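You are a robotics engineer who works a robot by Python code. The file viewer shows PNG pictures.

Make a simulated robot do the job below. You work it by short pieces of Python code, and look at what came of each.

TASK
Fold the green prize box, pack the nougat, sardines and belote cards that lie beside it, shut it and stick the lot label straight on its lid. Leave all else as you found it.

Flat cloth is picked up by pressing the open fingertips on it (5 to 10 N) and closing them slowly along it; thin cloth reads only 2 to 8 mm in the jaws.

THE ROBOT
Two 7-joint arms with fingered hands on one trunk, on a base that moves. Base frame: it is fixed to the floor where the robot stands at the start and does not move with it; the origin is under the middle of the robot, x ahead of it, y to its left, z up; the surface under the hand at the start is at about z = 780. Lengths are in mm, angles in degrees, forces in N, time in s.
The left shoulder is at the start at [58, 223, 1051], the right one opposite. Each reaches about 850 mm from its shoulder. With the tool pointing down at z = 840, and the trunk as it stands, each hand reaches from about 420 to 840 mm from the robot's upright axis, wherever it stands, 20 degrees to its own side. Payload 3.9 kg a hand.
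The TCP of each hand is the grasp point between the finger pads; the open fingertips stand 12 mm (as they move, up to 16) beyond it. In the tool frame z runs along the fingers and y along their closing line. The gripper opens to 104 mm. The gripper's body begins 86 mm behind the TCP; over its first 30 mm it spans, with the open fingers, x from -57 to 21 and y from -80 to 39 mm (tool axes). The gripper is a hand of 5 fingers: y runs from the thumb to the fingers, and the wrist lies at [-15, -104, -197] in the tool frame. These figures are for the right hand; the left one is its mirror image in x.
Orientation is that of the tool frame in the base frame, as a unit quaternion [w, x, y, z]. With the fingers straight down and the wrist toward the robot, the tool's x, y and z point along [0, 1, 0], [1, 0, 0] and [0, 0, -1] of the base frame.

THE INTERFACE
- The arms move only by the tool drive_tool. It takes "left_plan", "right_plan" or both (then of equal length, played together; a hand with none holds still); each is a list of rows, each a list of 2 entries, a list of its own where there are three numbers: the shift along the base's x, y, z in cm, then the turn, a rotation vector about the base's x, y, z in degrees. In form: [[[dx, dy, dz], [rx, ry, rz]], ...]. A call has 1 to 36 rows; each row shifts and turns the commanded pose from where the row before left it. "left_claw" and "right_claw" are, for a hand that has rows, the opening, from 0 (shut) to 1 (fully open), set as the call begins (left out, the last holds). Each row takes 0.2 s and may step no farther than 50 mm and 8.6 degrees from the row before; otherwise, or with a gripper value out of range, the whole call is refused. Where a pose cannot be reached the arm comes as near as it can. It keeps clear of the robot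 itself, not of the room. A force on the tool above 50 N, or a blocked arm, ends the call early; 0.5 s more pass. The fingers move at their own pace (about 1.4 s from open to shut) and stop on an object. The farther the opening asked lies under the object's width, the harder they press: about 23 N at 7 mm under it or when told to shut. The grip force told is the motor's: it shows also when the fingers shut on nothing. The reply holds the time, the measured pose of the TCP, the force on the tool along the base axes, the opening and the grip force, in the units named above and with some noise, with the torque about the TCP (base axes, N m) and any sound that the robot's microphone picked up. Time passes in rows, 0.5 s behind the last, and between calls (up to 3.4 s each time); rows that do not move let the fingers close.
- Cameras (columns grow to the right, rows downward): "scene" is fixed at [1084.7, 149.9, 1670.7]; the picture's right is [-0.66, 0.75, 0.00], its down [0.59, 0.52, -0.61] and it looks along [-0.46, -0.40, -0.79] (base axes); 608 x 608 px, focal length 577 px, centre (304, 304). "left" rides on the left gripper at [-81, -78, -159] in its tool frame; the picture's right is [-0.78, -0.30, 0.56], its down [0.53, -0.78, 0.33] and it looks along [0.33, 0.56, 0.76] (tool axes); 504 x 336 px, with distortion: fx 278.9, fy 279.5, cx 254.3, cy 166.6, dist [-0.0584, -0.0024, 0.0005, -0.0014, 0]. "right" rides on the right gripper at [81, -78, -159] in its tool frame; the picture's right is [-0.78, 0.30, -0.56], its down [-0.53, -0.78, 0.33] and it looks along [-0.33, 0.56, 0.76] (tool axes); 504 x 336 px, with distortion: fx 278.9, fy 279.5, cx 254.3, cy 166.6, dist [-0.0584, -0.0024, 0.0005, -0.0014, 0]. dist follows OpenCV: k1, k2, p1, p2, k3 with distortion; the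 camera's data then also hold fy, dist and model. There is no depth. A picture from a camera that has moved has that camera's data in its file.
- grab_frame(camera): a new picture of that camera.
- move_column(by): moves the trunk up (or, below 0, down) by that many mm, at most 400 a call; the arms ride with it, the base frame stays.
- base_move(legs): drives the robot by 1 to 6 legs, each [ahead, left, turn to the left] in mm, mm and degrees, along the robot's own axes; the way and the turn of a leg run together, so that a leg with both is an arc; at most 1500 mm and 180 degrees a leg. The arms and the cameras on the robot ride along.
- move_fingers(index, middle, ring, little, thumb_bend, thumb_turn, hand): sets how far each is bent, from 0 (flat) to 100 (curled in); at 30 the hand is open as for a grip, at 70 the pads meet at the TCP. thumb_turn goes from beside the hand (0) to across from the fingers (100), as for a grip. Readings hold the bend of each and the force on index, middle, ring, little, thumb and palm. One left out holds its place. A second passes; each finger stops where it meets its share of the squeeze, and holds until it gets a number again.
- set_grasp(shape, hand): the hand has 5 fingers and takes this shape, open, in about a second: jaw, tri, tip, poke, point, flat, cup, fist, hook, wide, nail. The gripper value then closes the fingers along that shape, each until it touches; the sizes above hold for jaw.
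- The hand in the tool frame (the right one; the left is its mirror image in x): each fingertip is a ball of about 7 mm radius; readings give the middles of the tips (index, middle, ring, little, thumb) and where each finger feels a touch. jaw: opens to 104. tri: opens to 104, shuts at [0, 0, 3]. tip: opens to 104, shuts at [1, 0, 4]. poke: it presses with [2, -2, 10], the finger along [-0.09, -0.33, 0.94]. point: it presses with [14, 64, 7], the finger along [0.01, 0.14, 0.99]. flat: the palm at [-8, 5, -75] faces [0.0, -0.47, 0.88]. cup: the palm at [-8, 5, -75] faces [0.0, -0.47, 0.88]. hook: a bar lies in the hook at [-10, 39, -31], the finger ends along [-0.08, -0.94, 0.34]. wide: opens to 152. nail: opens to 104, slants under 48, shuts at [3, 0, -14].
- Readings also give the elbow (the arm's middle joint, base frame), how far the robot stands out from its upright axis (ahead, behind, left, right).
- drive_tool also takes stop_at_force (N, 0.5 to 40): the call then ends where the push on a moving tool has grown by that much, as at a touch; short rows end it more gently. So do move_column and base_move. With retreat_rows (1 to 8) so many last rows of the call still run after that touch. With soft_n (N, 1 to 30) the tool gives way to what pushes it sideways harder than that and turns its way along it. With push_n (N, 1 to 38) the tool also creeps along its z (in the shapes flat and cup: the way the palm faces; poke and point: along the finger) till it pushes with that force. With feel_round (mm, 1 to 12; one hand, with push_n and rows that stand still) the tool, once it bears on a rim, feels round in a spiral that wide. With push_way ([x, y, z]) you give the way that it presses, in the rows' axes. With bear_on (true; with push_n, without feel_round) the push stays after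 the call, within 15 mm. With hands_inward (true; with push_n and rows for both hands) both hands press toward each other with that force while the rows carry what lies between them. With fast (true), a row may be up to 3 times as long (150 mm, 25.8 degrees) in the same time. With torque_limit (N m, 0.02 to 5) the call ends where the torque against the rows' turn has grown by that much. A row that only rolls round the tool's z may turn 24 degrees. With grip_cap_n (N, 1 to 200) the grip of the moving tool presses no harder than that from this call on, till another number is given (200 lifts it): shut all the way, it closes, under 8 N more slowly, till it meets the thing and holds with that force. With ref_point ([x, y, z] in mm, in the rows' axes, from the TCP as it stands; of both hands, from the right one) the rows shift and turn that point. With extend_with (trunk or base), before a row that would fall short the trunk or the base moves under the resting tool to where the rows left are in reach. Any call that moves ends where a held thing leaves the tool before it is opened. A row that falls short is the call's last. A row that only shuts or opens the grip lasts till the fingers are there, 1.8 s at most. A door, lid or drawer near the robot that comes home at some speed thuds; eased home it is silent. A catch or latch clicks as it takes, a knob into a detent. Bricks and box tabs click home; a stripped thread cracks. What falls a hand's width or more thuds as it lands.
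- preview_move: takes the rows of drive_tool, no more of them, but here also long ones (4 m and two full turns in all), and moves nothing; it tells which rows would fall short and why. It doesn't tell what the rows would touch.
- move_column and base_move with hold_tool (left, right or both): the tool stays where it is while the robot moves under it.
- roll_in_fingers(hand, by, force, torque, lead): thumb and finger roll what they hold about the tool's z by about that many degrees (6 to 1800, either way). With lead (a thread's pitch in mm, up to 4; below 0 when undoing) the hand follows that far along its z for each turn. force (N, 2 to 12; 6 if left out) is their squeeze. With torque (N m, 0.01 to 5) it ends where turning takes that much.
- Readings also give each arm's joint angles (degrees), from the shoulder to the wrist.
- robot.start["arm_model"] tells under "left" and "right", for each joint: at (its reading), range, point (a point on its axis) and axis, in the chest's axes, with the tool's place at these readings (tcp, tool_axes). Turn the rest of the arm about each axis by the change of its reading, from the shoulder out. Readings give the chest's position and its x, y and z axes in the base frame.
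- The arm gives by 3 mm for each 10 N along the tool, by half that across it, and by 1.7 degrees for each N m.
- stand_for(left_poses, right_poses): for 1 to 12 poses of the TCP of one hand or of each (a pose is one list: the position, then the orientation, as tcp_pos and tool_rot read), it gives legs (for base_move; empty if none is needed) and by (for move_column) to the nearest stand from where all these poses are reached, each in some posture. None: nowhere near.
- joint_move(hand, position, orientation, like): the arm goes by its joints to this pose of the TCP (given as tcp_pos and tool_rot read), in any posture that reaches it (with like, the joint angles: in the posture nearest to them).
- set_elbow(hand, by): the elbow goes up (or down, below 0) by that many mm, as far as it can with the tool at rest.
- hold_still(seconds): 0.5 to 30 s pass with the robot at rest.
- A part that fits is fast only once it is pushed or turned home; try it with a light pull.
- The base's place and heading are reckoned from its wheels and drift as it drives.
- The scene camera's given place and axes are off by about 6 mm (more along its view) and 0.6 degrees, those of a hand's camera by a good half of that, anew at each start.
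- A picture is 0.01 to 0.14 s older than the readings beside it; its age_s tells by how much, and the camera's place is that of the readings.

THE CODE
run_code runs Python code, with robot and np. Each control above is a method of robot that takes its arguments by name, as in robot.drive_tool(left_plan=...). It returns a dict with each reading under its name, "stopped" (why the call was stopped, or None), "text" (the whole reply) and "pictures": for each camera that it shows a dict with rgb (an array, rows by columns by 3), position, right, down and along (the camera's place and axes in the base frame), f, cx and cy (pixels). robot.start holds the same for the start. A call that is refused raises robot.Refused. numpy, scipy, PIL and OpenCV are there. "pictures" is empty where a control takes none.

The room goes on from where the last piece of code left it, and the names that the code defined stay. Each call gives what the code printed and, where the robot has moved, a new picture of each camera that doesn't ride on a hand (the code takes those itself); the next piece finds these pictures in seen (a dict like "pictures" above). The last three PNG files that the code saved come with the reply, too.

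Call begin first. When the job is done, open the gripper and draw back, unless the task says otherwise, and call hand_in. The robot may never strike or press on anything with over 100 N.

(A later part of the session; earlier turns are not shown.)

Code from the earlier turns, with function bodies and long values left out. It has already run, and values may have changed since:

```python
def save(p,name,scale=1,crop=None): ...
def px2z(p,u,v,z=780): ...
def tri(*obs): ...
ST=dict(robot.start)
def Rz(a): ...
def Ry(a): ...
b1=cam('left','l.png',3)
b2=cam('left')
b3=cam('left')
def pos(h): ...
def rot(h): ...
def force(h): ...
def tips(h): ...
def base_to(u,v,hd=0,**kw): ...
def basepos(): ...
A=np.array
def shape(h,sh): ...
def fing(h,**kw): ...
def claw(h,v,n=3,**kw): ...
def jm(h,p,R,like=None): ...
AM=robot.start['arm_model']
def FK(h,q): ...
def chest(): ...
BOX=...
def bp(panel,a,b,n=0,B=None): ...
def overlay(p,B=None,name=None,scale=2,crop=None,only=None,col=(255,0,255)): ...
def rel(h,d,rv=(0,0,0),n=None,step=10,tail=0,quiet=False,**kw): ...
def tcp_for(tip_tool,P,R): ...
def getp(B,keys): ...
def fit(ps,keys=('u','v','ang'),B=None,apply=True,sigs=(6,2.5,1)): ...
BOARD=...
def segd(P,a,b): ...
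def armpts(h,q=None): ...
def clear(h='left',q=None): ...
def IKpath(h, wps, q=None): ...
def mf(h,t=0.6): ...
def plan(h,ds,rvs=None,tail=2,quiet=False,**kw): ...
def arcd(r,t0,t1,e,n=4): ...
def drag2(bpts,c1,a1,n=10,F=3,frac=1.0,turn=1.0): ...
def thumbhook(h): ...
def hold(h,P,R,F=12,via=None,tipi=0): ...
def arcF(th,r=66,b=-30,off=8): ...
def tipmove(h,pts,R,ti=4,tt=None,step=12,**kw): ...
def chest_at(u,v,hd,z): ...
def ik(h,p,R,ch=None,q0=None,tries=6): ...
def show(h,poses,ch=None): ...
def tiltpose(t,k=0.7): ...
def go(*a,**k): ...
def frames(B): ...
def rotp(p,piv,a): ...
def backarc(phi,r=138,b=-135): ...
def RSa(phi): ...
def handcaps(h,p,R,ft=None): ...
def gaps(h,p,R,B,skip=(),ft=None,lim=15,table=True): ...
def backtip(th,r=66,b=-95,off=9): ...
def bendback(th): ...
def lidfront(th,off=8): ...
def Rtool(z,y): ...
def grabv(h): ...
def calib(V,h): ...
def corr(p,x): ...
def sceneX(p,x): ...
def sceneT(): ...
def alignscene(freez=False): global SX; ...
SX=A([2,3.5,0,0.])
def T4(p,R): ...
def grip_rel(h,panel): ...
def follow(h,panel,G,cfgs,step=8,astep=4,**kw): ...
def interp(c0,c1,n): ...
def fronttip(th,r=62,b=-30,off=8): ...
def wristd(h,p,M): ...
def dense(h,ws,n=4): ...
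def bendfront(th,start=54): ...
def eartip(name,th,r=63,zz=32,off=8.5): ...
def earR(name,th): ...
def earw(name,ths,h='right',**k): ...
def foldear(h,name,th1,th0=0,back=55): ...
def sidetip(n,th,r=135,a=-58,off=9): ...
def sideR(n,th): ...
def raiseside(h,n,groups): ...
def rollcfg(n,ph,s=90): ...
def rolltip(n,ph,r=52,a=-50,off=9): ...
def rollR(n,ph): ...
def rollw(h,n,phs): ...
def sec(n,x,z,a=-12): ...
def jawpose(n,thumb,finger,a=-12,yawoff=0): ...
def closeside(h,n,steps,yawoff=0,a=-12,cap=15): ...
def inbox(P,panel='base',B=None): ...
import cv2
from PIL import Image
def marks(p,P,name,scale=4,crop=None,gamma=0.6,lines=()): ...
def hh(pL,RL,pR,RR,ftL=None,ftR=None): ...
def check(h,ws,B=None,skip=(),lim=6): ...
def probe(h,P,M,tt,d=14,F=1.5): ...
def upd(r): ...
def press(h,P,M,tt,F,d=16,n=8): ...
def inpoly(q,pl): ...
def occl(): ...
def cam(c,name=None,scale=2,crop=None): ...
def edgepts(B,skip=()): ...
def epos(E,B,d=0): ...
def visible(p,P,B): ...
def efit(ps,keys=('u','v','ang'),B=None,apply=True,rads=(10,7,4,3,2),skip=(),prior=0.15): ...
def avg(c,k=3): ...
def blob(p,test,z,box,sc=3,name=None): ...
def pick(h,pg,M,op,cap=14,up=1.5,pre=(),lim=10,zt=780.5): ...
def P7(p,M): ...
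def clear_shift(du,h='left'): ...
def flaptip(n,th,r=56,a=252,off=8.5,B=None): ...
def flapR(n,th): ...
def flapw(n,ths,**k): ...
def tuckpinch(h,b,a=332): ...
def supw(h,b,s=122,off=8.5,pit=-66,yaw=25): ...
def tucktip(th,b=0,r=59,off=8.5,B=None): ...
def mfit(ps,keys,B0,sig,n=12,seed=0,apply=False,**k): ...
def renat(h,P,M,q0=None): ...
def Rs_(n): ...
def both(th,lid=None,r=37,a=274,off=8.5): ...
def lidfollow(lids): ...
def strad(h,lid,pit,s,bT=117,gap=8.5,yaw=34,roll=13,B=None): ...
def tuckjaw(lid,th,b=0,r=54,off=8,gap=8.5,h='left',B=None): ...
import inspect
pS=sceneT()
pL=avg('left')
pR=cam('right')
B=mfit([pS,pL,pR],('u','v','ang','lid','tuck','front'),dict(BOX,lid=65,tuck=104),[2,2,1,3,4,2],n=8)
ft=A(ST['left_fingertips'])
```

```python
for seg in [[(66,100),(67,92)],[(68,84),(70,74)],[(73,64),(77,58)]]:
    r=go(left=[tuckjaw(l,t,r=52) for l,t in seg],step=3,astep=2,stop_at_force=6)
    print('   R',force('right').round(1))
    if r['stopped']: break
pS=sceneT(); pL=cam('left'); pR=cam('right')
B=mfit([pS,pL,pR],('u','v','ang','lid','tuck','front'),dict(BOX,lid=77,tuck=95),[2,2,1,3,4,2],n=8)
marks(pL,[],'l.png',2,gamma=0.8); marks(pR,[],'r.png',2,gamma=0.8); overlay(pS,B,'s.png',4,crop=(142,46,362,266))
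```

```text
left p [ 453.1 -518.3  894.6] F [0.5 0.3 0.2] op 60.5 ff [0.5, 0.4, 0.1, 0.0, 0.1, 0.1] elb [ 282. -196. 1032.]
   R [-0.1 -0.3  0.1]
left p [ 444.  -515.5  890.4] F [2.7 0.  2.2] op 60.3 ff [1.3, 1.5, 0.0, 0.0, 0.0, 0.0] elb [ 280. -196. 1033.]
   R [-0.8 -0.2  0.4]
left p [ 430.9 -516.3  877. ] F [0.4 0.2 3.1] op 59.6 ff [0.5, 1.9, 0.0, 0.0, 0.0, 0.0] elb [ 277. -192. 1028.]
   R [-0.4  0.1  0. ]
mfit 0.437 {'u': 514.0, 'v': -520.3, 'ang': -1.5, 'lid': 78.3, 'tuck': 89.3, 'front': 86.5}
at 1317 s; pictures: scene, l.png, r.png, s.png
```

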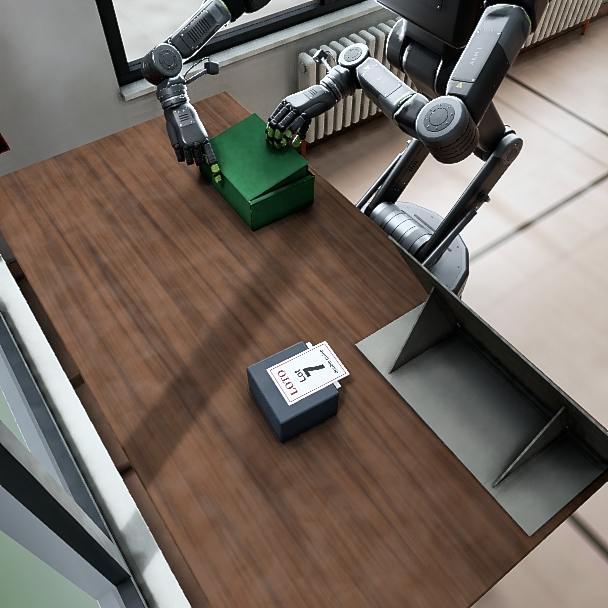

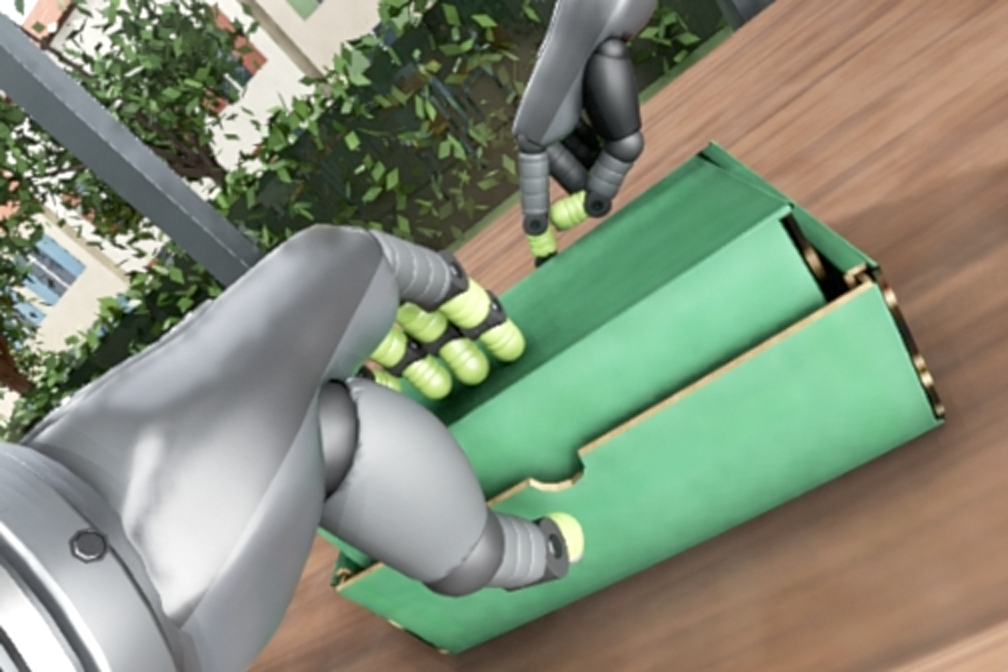

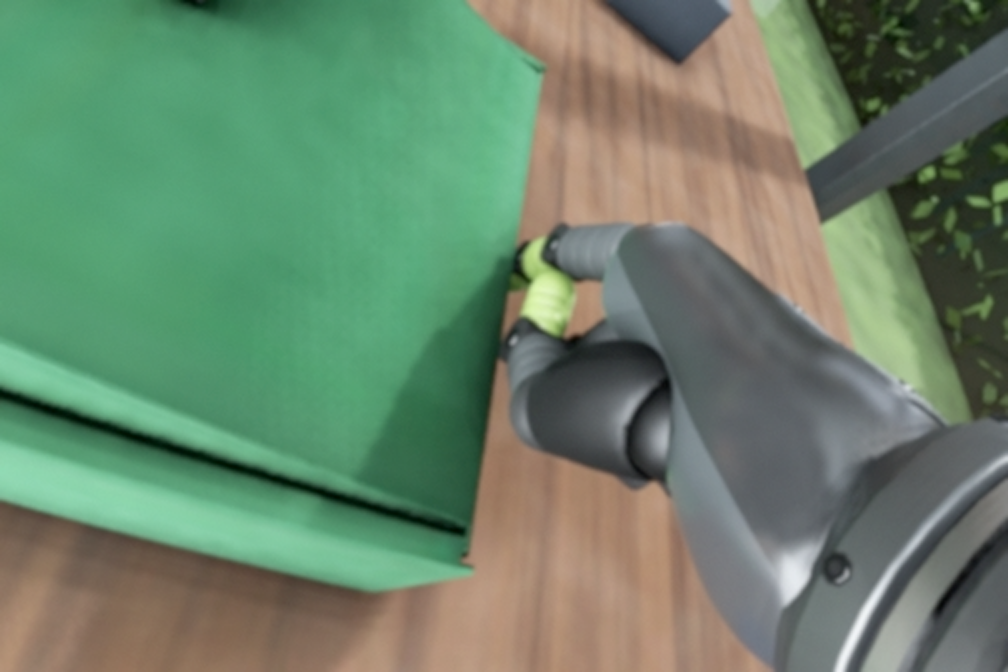

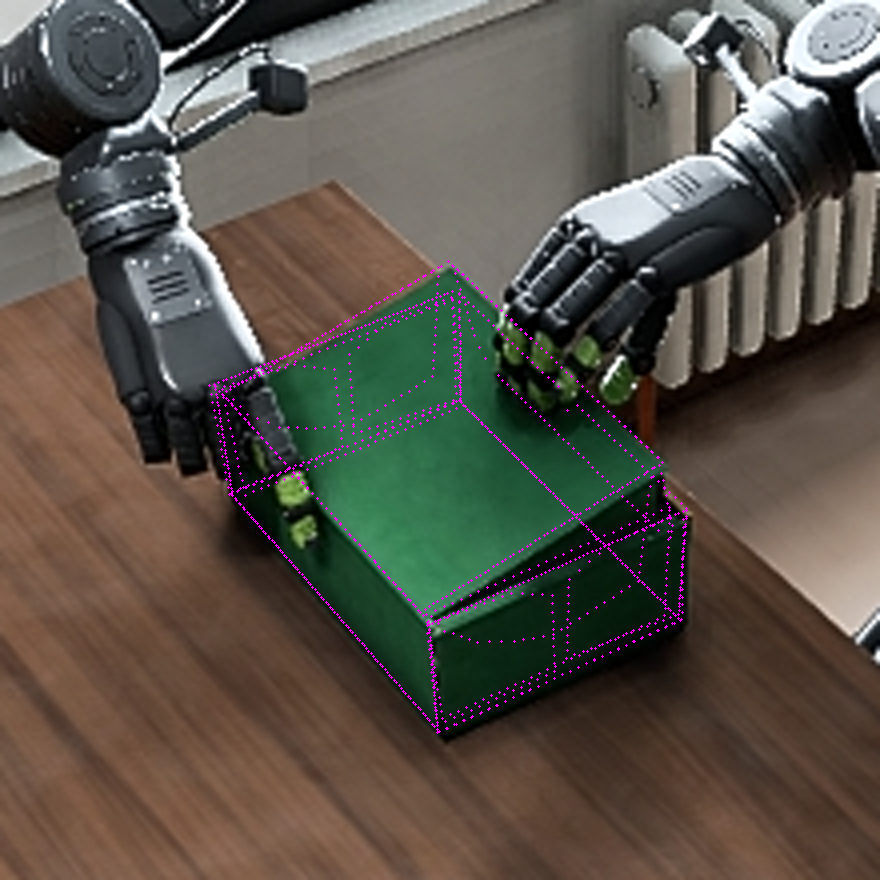

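```python
BOX.update(c=[514.6,-519.2],ang=-1.6,lid=78,tuck=90,front=86.8)
M_=rot('left'); tt=A(ST['left_fingertips'])[1]
for l in [81,84,86,88,89,90]:
    Bq=dict(BOX,lid=l); P=bp('lid',289.5,10,-8.6,Bq)
    r=go(left=(tcp_for(tt,P,M_),M_),step=2,stop_at_force=6,quiet=True)
    print(l,'tip',inbox(tips('left')[1]),'F',force('left').round(1),ST['left_finger_forces'] if 'left_finger_forces' in ST else '')
    if r['stopped']: break
pS=sceneT(); pL=cam('left'); pR=cam('right')
B=mfit([pS,pL,pR],('u','v','ang','lid','front'),dict(BOX,lid=90,tuck=90),[2,2,1,3,2],n=8)
marks(pL,[],'l.png',2,gamma=0.8); marks(pR,[],'r.png',2,gamma=0.8); marks(pS,[],'s.png',4,crop=(142,46,362,266),gamma=0.7)
```

```text
81 tip [-50.5   9.7 107.4] F [0.1 1.  2.2] 
84 tip [-54.9  10.8  96.8] F [0.6 1.1 2.2] 
86 tip [-55.4  10.6  92.1] F [-0.8  0.2  1.4] 
88 tip [-55.5   8.6  86.5] F [-1.1 -0.2  1.4] 
89 tip [-55.1  10.2  86. ] F [-0.6 -0.6  2.1] 
90 tip [-52.7  10.   81.2] F [-1.1  1.2  1.8] 
mfit 0.399 {'u': 512.8, 'v': -516.6, 'ang': -3.5, 'lid': 90.2, 'front': 89.2}
at 1324 s; pictures: scene, l.png, r.png, s.png
```

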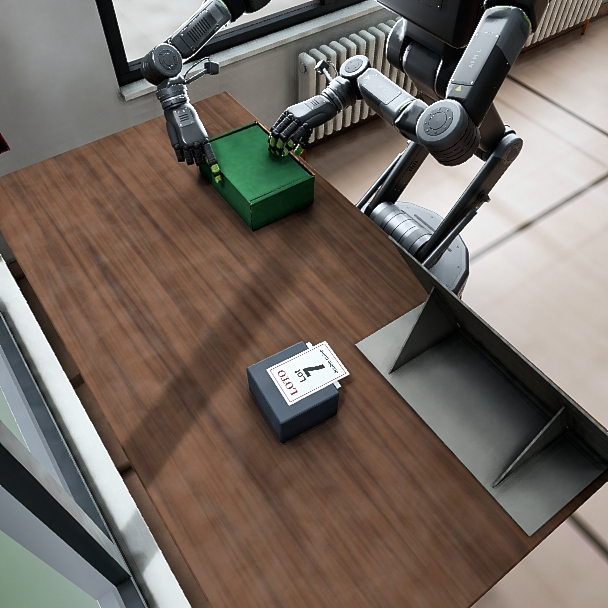

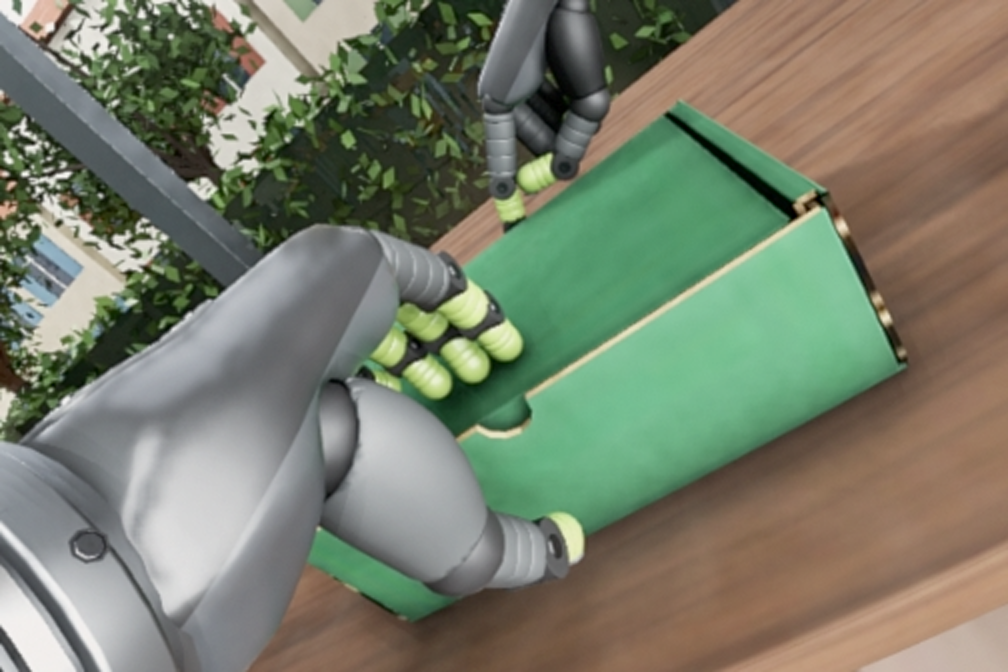

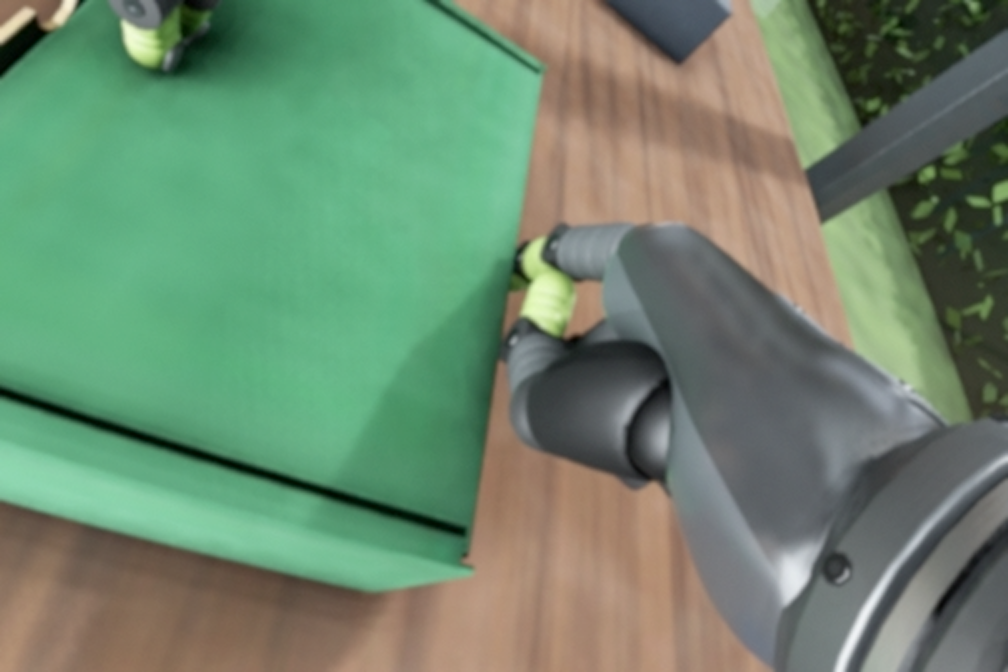

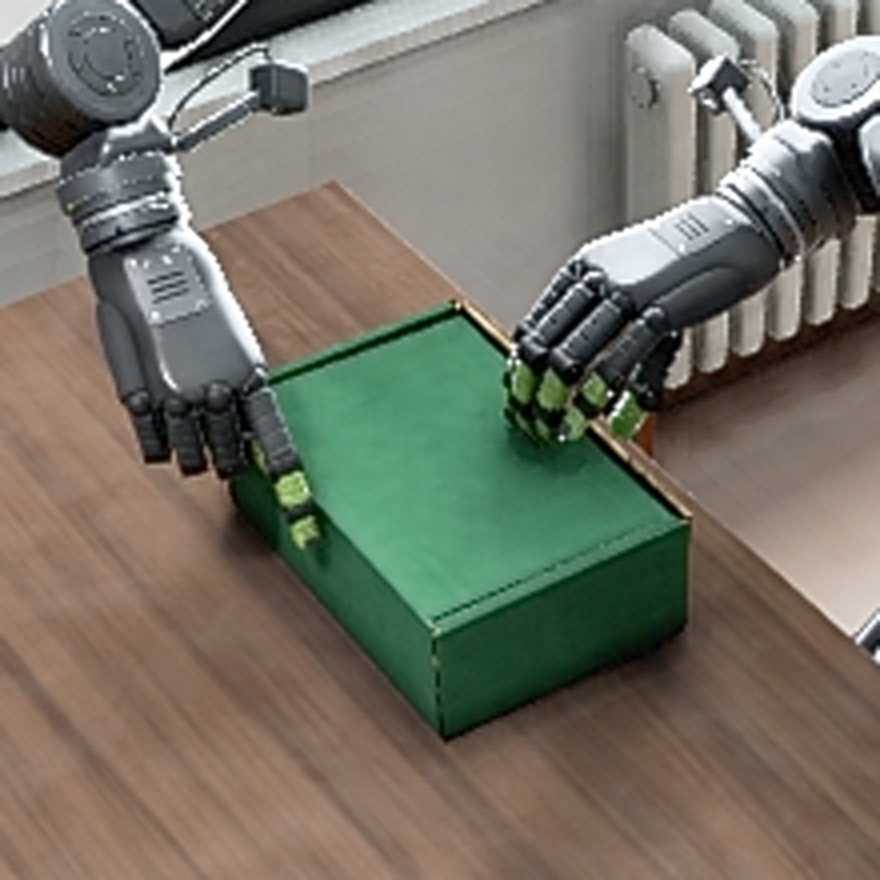

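```python
for i in range(5):
    r=rel('left',[0,0,-1.5],n=2,stop_at_force=5,quiet=True,tail=2)
    print('tip',inbox(tips('left')[1]),'F',force('left').round(1),r['stopped'])
    if r['stopped'] or force('left')[2]>5: break
upd(robot.hold_still(seconds=2)); print(mf('left'))
for i in range(6):
    r=rel('left',[0,0,2.5],n=2,quiet=True,tail=2)
    print('tip',inbox(tips('left')[1]),'F',force('left').round(1),r['stopped'])
pS=sceneT(); pL=cam('left'); pR=cam('right')
marks(pL,[],'l.png',2,gamma=0.8); marks(pR,[],'r.png',2,gamma=0.8); marks(pS,[],'s.png',4,crop=(142,46,362,266),gamma=0.7)
```

```text
tip [-54.    8.8  82.5] F [-1. -0.  2.] None
tip [-54.2   8.7  82.6] F [-1.2  0.2  5.4] None
[ 0.1 -0.3  5.2]
tip [-55.    9.1  82.9] F [-0.1 -0.6  2.2] None
tip [-55.9   9.2  83.4] F [ 0. -1.  0.] None
tip [-53.7   9.4  86.3] F [-0.3 -0.6 -0.3] None
tip [-54.9   9.6  89.3] F [0.2 0.3 0. ] None
tip [-55.3  10.3  91.1] F [-0.4 -1.2  0.4] None
tip [-55.5   9.2  94.4] F [ 0.8 -0.5  0.4] None
at 1335 s; pictures: scene, l.png, r.png, s.png
```

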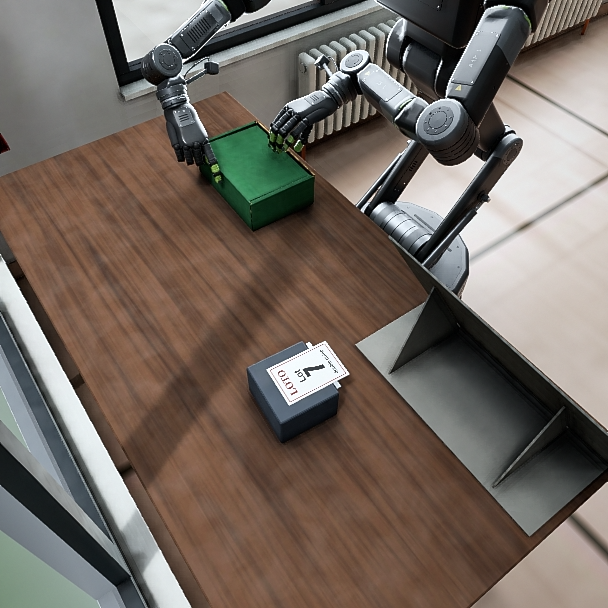

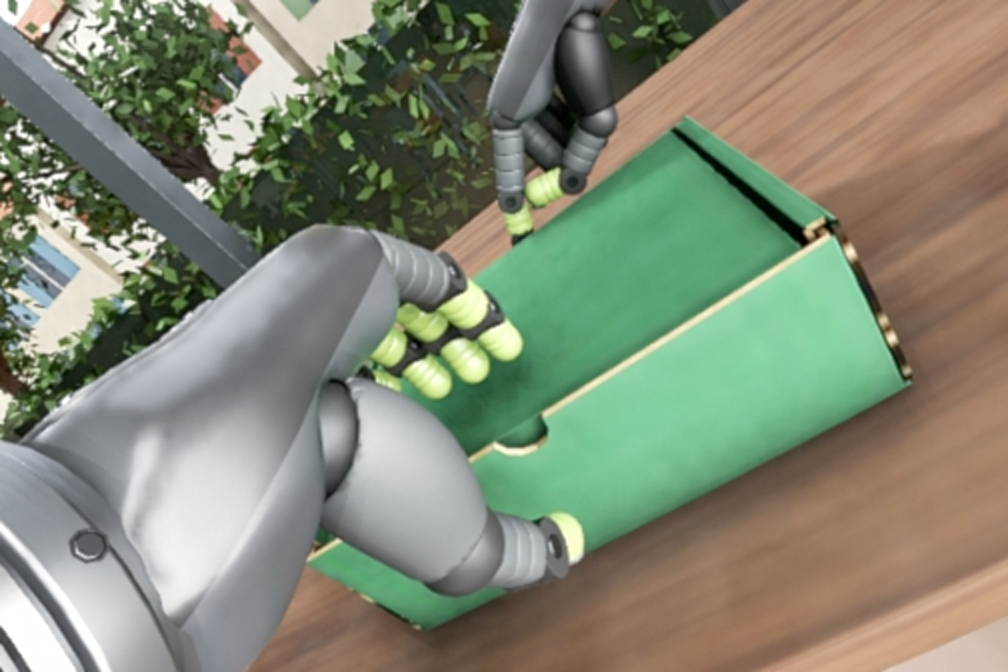

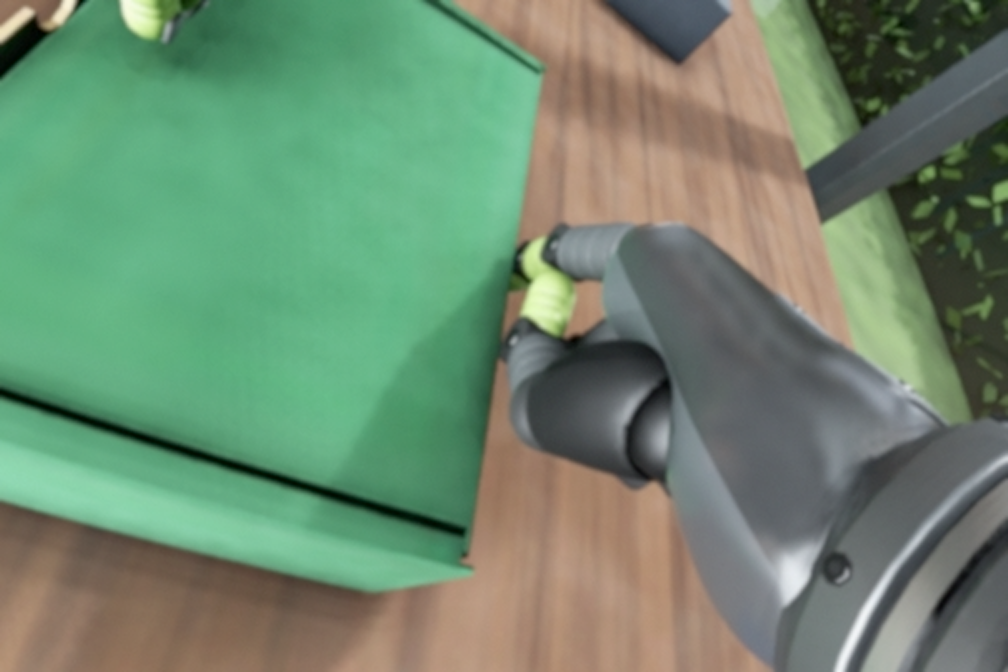

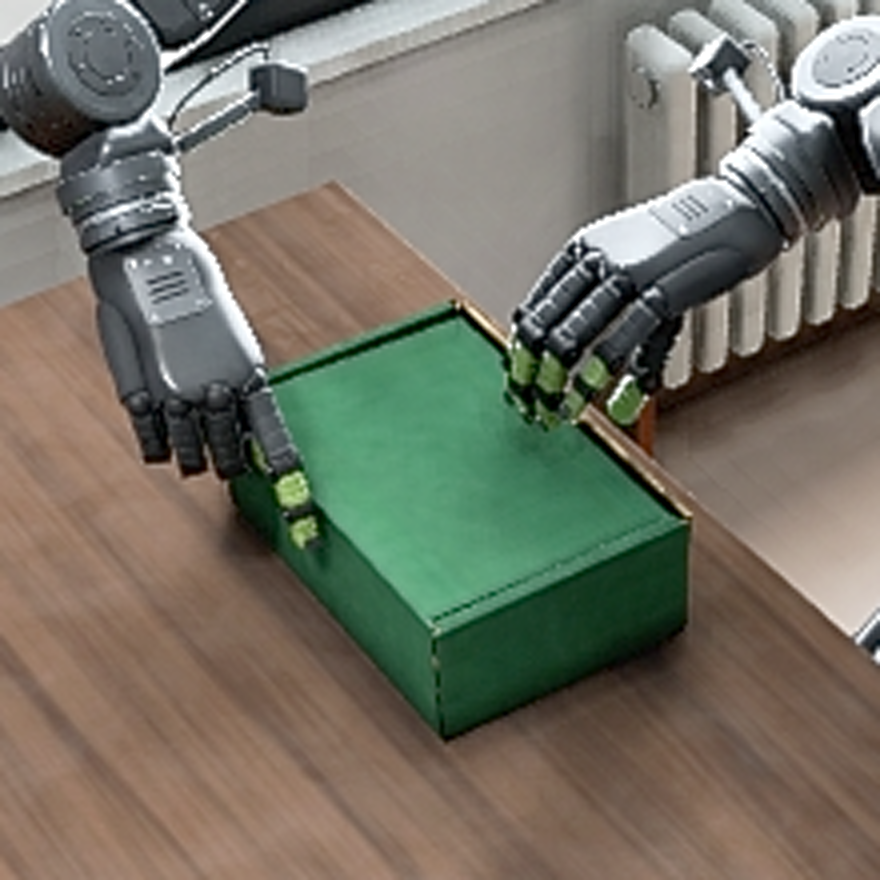

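```python
BOX.update(lid=91,tuck=88)
rel('right',[20,0,5],n=3,quiet=True)
go(left=(pos('left')+A([-10,30,120]),rot('left')),right=(pos('right')+A([0,-30,150]),rot('right')),step=25,stop_at_force=None,tail=2)
pS=sceneT(); pL=avg('left'); pR=avg('right')
B=mfit([pS,pL,pR],('u','v','ang','lid','front'),BOX,[2,2,1,1,1],n=6)
overlay(pL,B,'l.png',2,only=['lid','front','back','sL','sR']); overlay(pR,B,'r.png',2,only=['lid','front','back','sL','sR']); marks(pS,[],'s.png',6,crop=(225,320,375,460),gamma=0.8)
```

```text
left p [ 415.5 -489.7  980.5] F [-0.3  0.3  0.5] op 60.0 ff [0.0, 0.0, 0.1, 0.0, 0.0, 0.0] elb [ 294. -174. 1071.]
right p [ 621.2 -620.3  992.5] F [-0.4  0.4  0.4] op 28.2 ff [0.0, 0.0, 0.0, 0.0, 0.0, 0.0] elb [ 335. -830. 1160.]
mfit 0.484 {'u': 510.9, 'v': -519.2, 'ang': -1.0, 'lid': 91.1, 'front': 89.4}
at 1340 s; pictures: scene, l.png, r.png, s.png
```

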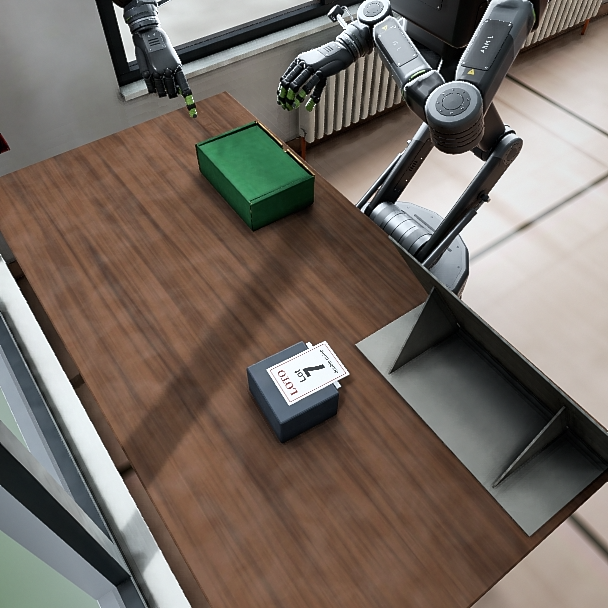

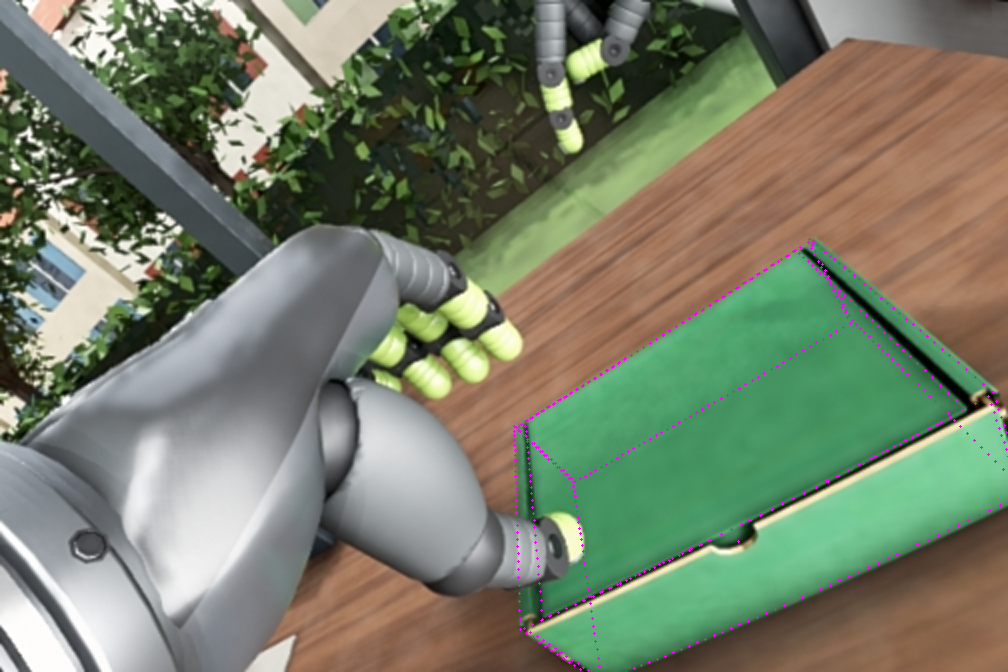

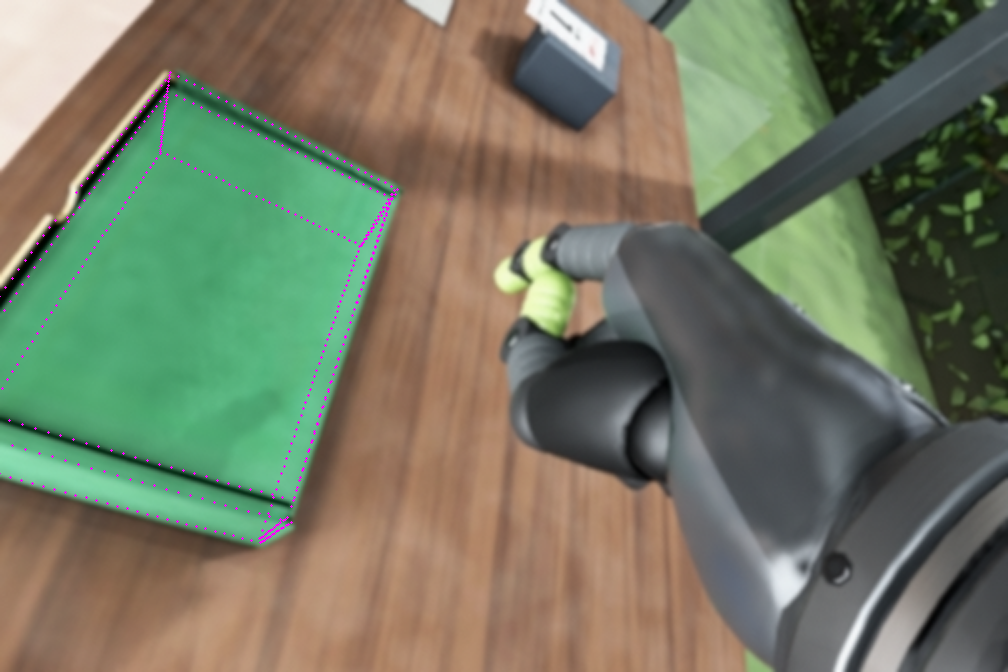

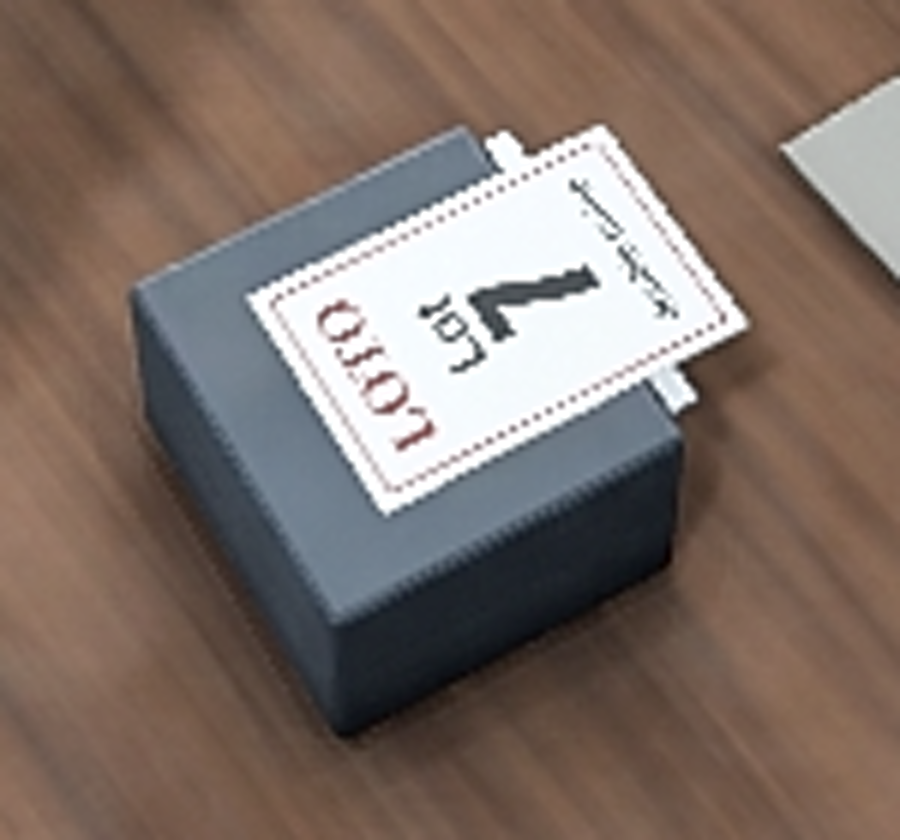

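```python
BOX.update(B)
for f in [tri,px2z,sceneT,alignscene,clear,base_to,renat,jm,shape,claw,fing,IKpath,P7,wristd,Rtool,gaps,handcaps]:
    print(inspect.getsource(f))
marks(pR,[],'r.png',10,crop=(240,0,320,70),gamma=0.9)
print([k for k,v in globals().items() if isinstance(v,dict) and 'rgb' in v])
```

```text
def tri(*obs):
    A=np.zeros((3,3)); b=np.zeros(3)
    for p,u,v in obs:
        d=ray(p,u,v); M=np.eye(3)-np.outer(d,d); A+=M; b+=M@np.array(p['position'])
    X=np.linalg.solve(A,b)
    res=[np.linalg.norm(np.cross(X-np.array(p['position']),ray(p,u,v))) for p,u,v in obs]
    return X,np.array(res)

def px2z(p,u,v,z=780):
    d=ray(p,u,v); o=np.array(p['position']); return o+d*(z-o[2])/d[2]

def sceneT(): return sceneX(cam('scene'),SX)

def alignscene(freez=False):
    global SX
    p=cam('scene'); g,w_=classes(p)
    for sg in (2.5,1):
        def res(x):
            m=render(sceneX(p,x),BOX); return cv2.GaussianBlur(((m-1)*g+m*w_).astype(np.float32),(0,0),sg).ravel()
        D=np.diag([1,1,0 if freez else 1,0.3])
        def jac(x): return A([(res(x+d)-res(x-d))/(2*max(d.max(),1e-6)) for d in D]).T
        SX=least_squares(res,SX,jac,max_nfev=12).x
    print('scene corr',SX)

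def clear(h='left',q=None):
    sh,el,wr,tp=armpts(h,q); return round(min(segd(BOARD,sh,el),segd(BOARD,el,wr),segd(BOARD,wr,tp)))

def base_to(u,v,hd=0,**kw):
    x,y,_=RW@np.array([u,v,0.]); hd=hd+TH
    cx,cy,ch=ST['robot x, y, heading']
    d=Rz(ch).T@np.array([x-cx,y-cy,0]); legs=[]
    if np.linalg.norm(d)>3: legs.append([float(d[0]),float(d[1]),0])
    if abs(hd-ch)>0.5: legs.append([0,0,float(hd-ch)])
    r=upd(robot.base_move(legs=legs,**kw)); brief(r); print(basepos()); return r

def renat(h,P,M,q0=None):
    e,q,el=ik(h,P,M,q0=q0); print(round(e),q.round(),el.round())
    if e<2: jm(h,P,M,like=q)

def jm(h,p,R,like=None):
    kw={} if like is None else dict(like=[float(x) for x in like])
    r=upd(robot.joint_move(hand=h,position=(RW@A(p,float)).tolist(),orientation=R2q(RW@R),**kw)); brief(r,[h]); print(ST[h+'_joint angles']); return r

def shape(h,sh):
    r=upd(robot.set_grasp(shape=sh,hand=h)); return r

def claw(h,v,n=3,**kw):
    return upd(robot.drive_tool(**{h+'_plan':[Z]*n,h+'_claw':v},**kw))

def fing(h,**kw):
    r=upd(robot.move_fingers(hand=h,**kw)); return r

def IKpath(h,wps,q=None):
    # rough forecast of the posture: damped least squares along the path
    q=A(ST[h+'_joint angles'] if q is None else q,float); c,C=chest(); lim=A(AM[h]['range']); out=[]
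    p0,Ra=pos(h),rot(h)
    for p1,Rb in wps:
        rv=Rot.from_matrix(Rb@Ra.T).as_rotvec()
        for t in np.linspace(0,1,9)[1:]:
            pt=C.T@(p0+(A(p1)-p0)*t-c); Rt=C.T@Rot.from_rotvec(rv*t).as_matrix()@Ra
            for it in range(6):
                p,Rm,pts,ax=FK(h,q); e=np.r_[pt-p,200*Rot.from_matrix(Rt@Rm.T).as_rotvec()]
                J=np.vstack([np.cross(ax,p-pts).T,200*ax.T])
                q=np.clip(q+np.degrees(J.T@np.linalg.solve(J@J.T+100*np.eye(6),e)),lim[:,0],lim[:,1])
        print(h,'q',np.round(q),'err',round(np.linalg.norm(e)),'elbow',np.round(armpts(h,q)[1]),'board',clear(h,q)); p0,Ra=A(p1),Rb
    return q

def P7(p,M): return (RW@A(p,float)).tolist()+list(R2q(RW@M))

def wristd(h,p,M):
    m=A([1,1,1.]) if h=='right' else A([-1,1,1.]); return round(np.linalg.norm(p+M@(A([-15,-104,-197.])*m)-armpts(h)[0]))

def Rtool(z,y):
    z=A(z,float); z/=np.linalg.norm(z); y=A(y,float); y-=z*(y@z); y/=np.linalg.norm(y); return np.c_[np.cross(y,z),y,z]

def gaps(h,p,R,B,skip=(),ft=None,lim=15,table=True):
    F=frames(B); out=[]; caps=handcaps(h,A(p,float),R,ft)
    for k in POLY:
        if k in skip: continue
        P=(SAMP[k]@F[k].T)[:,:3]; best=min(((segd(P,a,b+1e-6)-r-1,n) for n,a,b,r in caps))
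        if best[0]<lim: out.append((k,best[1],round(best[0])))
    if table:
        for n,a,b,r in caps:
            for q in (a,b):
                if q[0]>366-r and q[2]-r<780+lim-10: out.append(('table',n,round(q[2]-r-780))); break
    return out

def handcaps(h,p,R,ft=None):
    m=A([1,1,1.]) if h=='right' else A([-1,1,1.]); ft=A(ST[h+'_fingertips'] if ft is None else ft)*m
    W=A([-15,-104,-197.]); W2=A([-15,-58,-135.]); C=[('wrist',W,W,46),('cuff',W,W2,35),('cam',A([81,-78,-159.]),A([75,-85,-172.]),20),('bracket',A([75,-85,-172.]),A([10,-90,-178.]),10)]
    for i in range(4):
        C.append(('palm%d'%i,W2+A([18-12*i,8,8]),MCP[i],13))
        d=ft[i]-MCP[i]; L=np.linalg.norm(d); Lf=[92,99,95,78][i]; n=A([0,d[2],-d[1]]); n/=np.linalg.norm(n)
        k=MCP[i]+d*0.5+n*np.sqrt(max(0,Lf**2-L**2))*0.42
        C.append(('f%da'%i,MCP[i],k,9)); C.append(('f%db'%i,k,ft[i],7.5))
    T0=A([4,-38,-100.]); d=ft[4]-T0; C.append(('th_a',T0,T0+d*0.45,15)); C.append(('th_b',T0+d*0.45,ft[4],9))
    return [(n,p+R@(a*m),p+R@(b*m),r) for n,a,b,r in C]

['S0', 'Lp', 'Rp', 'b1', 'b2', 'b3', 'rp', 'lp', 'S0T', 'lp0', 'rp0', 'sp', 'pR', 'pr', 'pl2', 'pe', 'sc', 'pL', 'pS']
at 1340 s; pictures: r.png
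```

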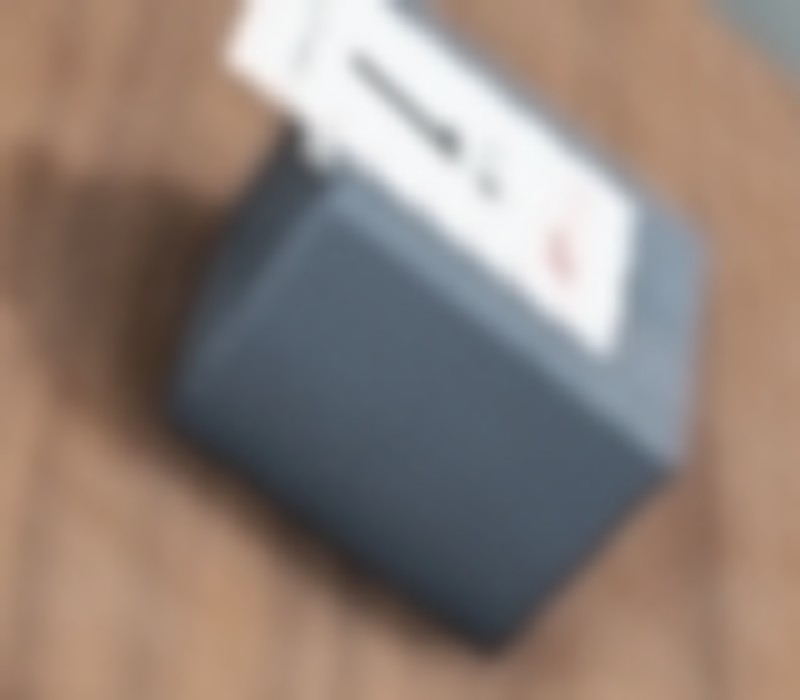

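```python
s=lambda x,y:(pS,225+x/6-.5,320+y/6-.5); rr=lambda x,y:(pR,240+x/10-.5,y/10-.5)
print('near right',tri(s(603,125),rr(222,62)))
print('far right',tri(s(245,295),rr(612,360)))
print('far left',tri(s(387,517),rr(638,205)))
print('disp far right top',tri(s(130,290),rr(680,465)))
print('disp far left top',tri(s(340,618),rr(712,250)))
print('disp bottom far right',px2z(*s(147,418),780.5),px2z(*rr(495,660),780.5))
for z in (860,870,880):
    C=A([px2z(*s(*q),z) for q in [(603,125),(245,295),(387,517),(750,325)]]); print(C.round(1),np.linalg.norm(C-np.roll(C,1,0),axis=1).round(1))
print(SX, BOARD[[0,-1]], basepos())
```

```text
near right (array([672.8, -39.2, 852.4]), array([0.2, 0.2]))
far right (array([788. , -51. , 854.1]), array([1.8, 1.8]))
far left (array([795.5,  27.8, 855.8]), array([2., 2.]))
disp far right top (array([811.7, -71.6, 852.1]), array([1.4, 1.4]))
disp far left top (array([822.8,  42.2, 852.6]), array([4.1, 4.1]))
disp bottom far right [810.8 -71.9 780.5] [811.9 -73.8 780.5]
[[675.8 -35.1 860. ]
 [788.  -47.1 860. ]
 [794.9  30.3 860. ]
 [682.6  39.9 860. ]] [ 75.3 112.9  77.8 112.6]
[[680.1 -29.9 870. ]
 [790.9 -41.7 870. ]
 [797.7  34.8 870. ]
 [686.9  44.2 870. ]] [ 74.4 111.5  76.8 111.2]
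[[684.4 -24.6 880. ]
 [793.9 -36.3 880. ]
 [800.5  39.2 880. ]
 [691.1  48.6 880. ]] [ 73.5 110.1  75.8 109.8]
[-1.5 -4.3 -5.4 -0.2] [[430. -32. 780.]
 [580. -32. 782.]] (array([   0.8, -520.9]), 0.5)
at 1340 s; pictures: none, as the robot has not moved
```

```python
print(AM['right']['range'],AM['left']['range']); print(ST['right_joint angles'],ST['left_joint angles']); print(chest()); print(BOARD.shape, BOARD.min(0),BOARD.max(0))
```

```text
[[-66.0, 170.0], [-23.0, 147.0], [-147.0, 147.0], [2.0, 144.0], [-164.0, 164.0], [-115.0, 115.0], [-172.0, 172.0]] [[-66.0, 170.0], [-23.0, 147.0], [-147.0, 147.0], [2.0, 144.0], [-164.0, 164.0], [-115.0, 115.0], [-172.0, 172.0]]
[82.3, 19.4, -68.4, 42.5, 107.1, -76.5, -60.1] [66.4, 25.1, -89.3, 133.1, 0.1, -105.9, 88.4]
(array([ -19.9, -519.3, 1199.6]), array([[ 1., -0.,  0.],
       [ 0.,  1., -0.],
       [-0.,  0.,  1.]]))
(250, 3) [400. -32. 780.] [ 580.  378. 1042.]
at 1340 s; pictures: none, as the robot has not moved
```

```python
def Rup(psi,tilt=0): return Rz(psi)@Ry(tilt)@Rtool([1,0,0],[0,0,-1])
def board_d(h,q,ch):
    p,Rm,pts,_=FK(h,q); c,C=ch; P=[C@pts[1]+c,C@pts[3]+c,C@pts[5]+c,C@p+c]
    return round(min(segd(BOARD,P[i],P[i+1]) for i in range(3)))
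G=A([683,-22,853.])
for h,vb in [('left',-521),('left',-450),('right',-250),('right',-150)]:
  for psi in (20,35,50):
    ch=chest_at(0,vb,0,1150)
    out=[]
    for q0 in ([60,35,-60,90,120,-60,90],[60,35,-60,90,-40,-60,-90],[60,35,-60,90,40,-40,-140],[60,35,-60,90,40,-40,140]):
        e,q,el=ik(h,G,Rup(psi),ch,q0,tries=2); out.append((round(e),q.round().astype(int).tolist(),el.round().astype(int).tolist(),board_d(h,q,ch)))
    print(h,vb,psi)
    for o in out:
        if o[0]<3: print('    ',o)
```

```text
left -521 20
     (0, [40, 9, 25, 68, -1, -52, 171], [238, -237, 899], 62)
     (0, [57, 51, -64, 68, 27, -40, -121], [212, -51, 1024], 62)
     (0, [53, 50, -55, 68, 25, -41, -126], [208, -57, 1007], 62)
     (0, [40, 9, 25, 68, -1, -52, 171], [238, -238, 899], 62)
left -521 35
     (0, [42, 12, 10, 65, 163, 54, 24], [242, -225, 906], 103)
     (0, [54, 42, -53, 65, 13, -55, -113], [235, -89, 994], 103)
     (0, [56, 43, -56, 65, 14, -55, -111], [236, -86, 1000], 103)
     (0, [55, -10, 54, 65, -37, -41, 171], [292, -335, 952], 103)
left -521 50
     (0, [50, 21, -17, 54, 163, 64, 59], [265, -186, 945], 123)
     (0, [56, 31, -45, 54, 1, -66, -107], [269, -141, 981], 123)
     (0, [62, 34, -61, 54, 11, -65, -100], [274, -126, 1007], 123)
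left -450 20
     (0, [40, -3, 28, 76, -12, -54, 171], [237, -234, 892], 62)
     (0, [56, 47, -62, 76, 19, -49, -115], [223, 1, 1007], 62)
     (0, [52, 45, -55, 76, 17, -50, -119], [219, -4, 993], 62)
     (0, [40, -3, 28, 76, -12, -54, 171], [237, -234, 892], 62)
left -450 35
     (0, [40, 14, -6, 70, 163, 62, 40], [233, -149, 899], 103)
     (0, [53, 36, -52, 70, 8, -64, -109], [246, -43, 978], 103)
     (0, [56, 38, -58, 70, 10, -64, -106], [250, -38, 989], 102)
     (0, [58, -22, 63, 70, -48, -36, 171], [289, -330, 974], 103)
left -450 50
     (0, [49, 17, -24, 58, 161, 71, 65], [268, -139, 937], 123)
     (0, [55, 25, -46, 58, -3, -73, -103], [277, -99, 970], 123)
     (0, [62, 29, -62, 58, 8, -73, -95], [286, -80, 999], 123)
right -250 20
right -250 35
     (1, [70, -22, -82, 25, 42, -27, -150], [304, -330, 1032], 80)
     (0, [71, -22, -85, 25, 44, -26, -149], [305, -330, 1035], 80)
right -250 50
     (0, [73, -21, -84, 18, 90, -24, 156], [311, -337, 1041], 118)
     (0, [68, -22, -57, 19, 63, -29, 154], [303, -333, 1028], 118)
right -150 20
     (0, [61, -7, -68, 54, 11, -48, -130], [305, -312, 977], 37)
     (0, [63, -6, -73, 54, 14, -47, -127], [311, -317, 986], 37)
right -150 35
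     (0, [45, -18, -22, 56, 9, -47, 171], [247, -265, 925], 80)
     (0, [65, 0, -75, 56, 33, -36, -148], [320, -354, 993], 80)
     (0, [64, 0, -73, 56, 32, -37, -150], [317, -352, 989], 80)
     (0, [45, -18, -22, 56, 9, -47, 171], [247, -265, 925], 80)
right -150 50
     (0, [91, -3, -132, 51, 150, -4, 144], [356, -339, 1117], 118)
     (0, [58, -2, -52, 51, 52, -40, 163], [303, -345, 966], 118)
at 1340 s; pictures: none, as the robot has not moved
```

```python
for n,p in (('b1.png',b1),('b2.png',b2),('b3.png',b3)):
    Image.fromarray(cv2.resize(p['rgb'],None,fx=2.5,fy=2.5,interpolation=cv2.INTER_CUBIC)).save(n); print(p['position'])
print(BOARD[::12].round())
```

```text
[ 237.   198.5 1061.9]
[ 208.8   73.7 1061.3]
[ 181.1  -62.2 1059.7]
[[ 430.  -32.  780.]
 [ 430.  227.  780.]
 [ 442.   54.  804.]
 [ 442.  313.  804.]
 [ 453.  141.  828.]
 [ 465.  -32.  851.]
 [ 465.  227.  851.]
 [ 476.   54.  875.]
 [ 476.  313.  875.]
 [ 488.  141.  899.]
 [ 499.  -32.  923.]
 [ 499.  227.  923.]
 [ 511.   54.  947.]
 [ 511.  313.  947.]
 [ 522.  141.  971.]
 [ 534.  -32.  994.]
 [ 534.  227.  994.]
 [ 545.   54. 1018.]
 [ 545.  313. 1018.]
 [ 557.  141. 1042.]
 [ 400.  -32.  782.]]
at 1340 s; pictures: b1.png, b2.png, b3.png
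```

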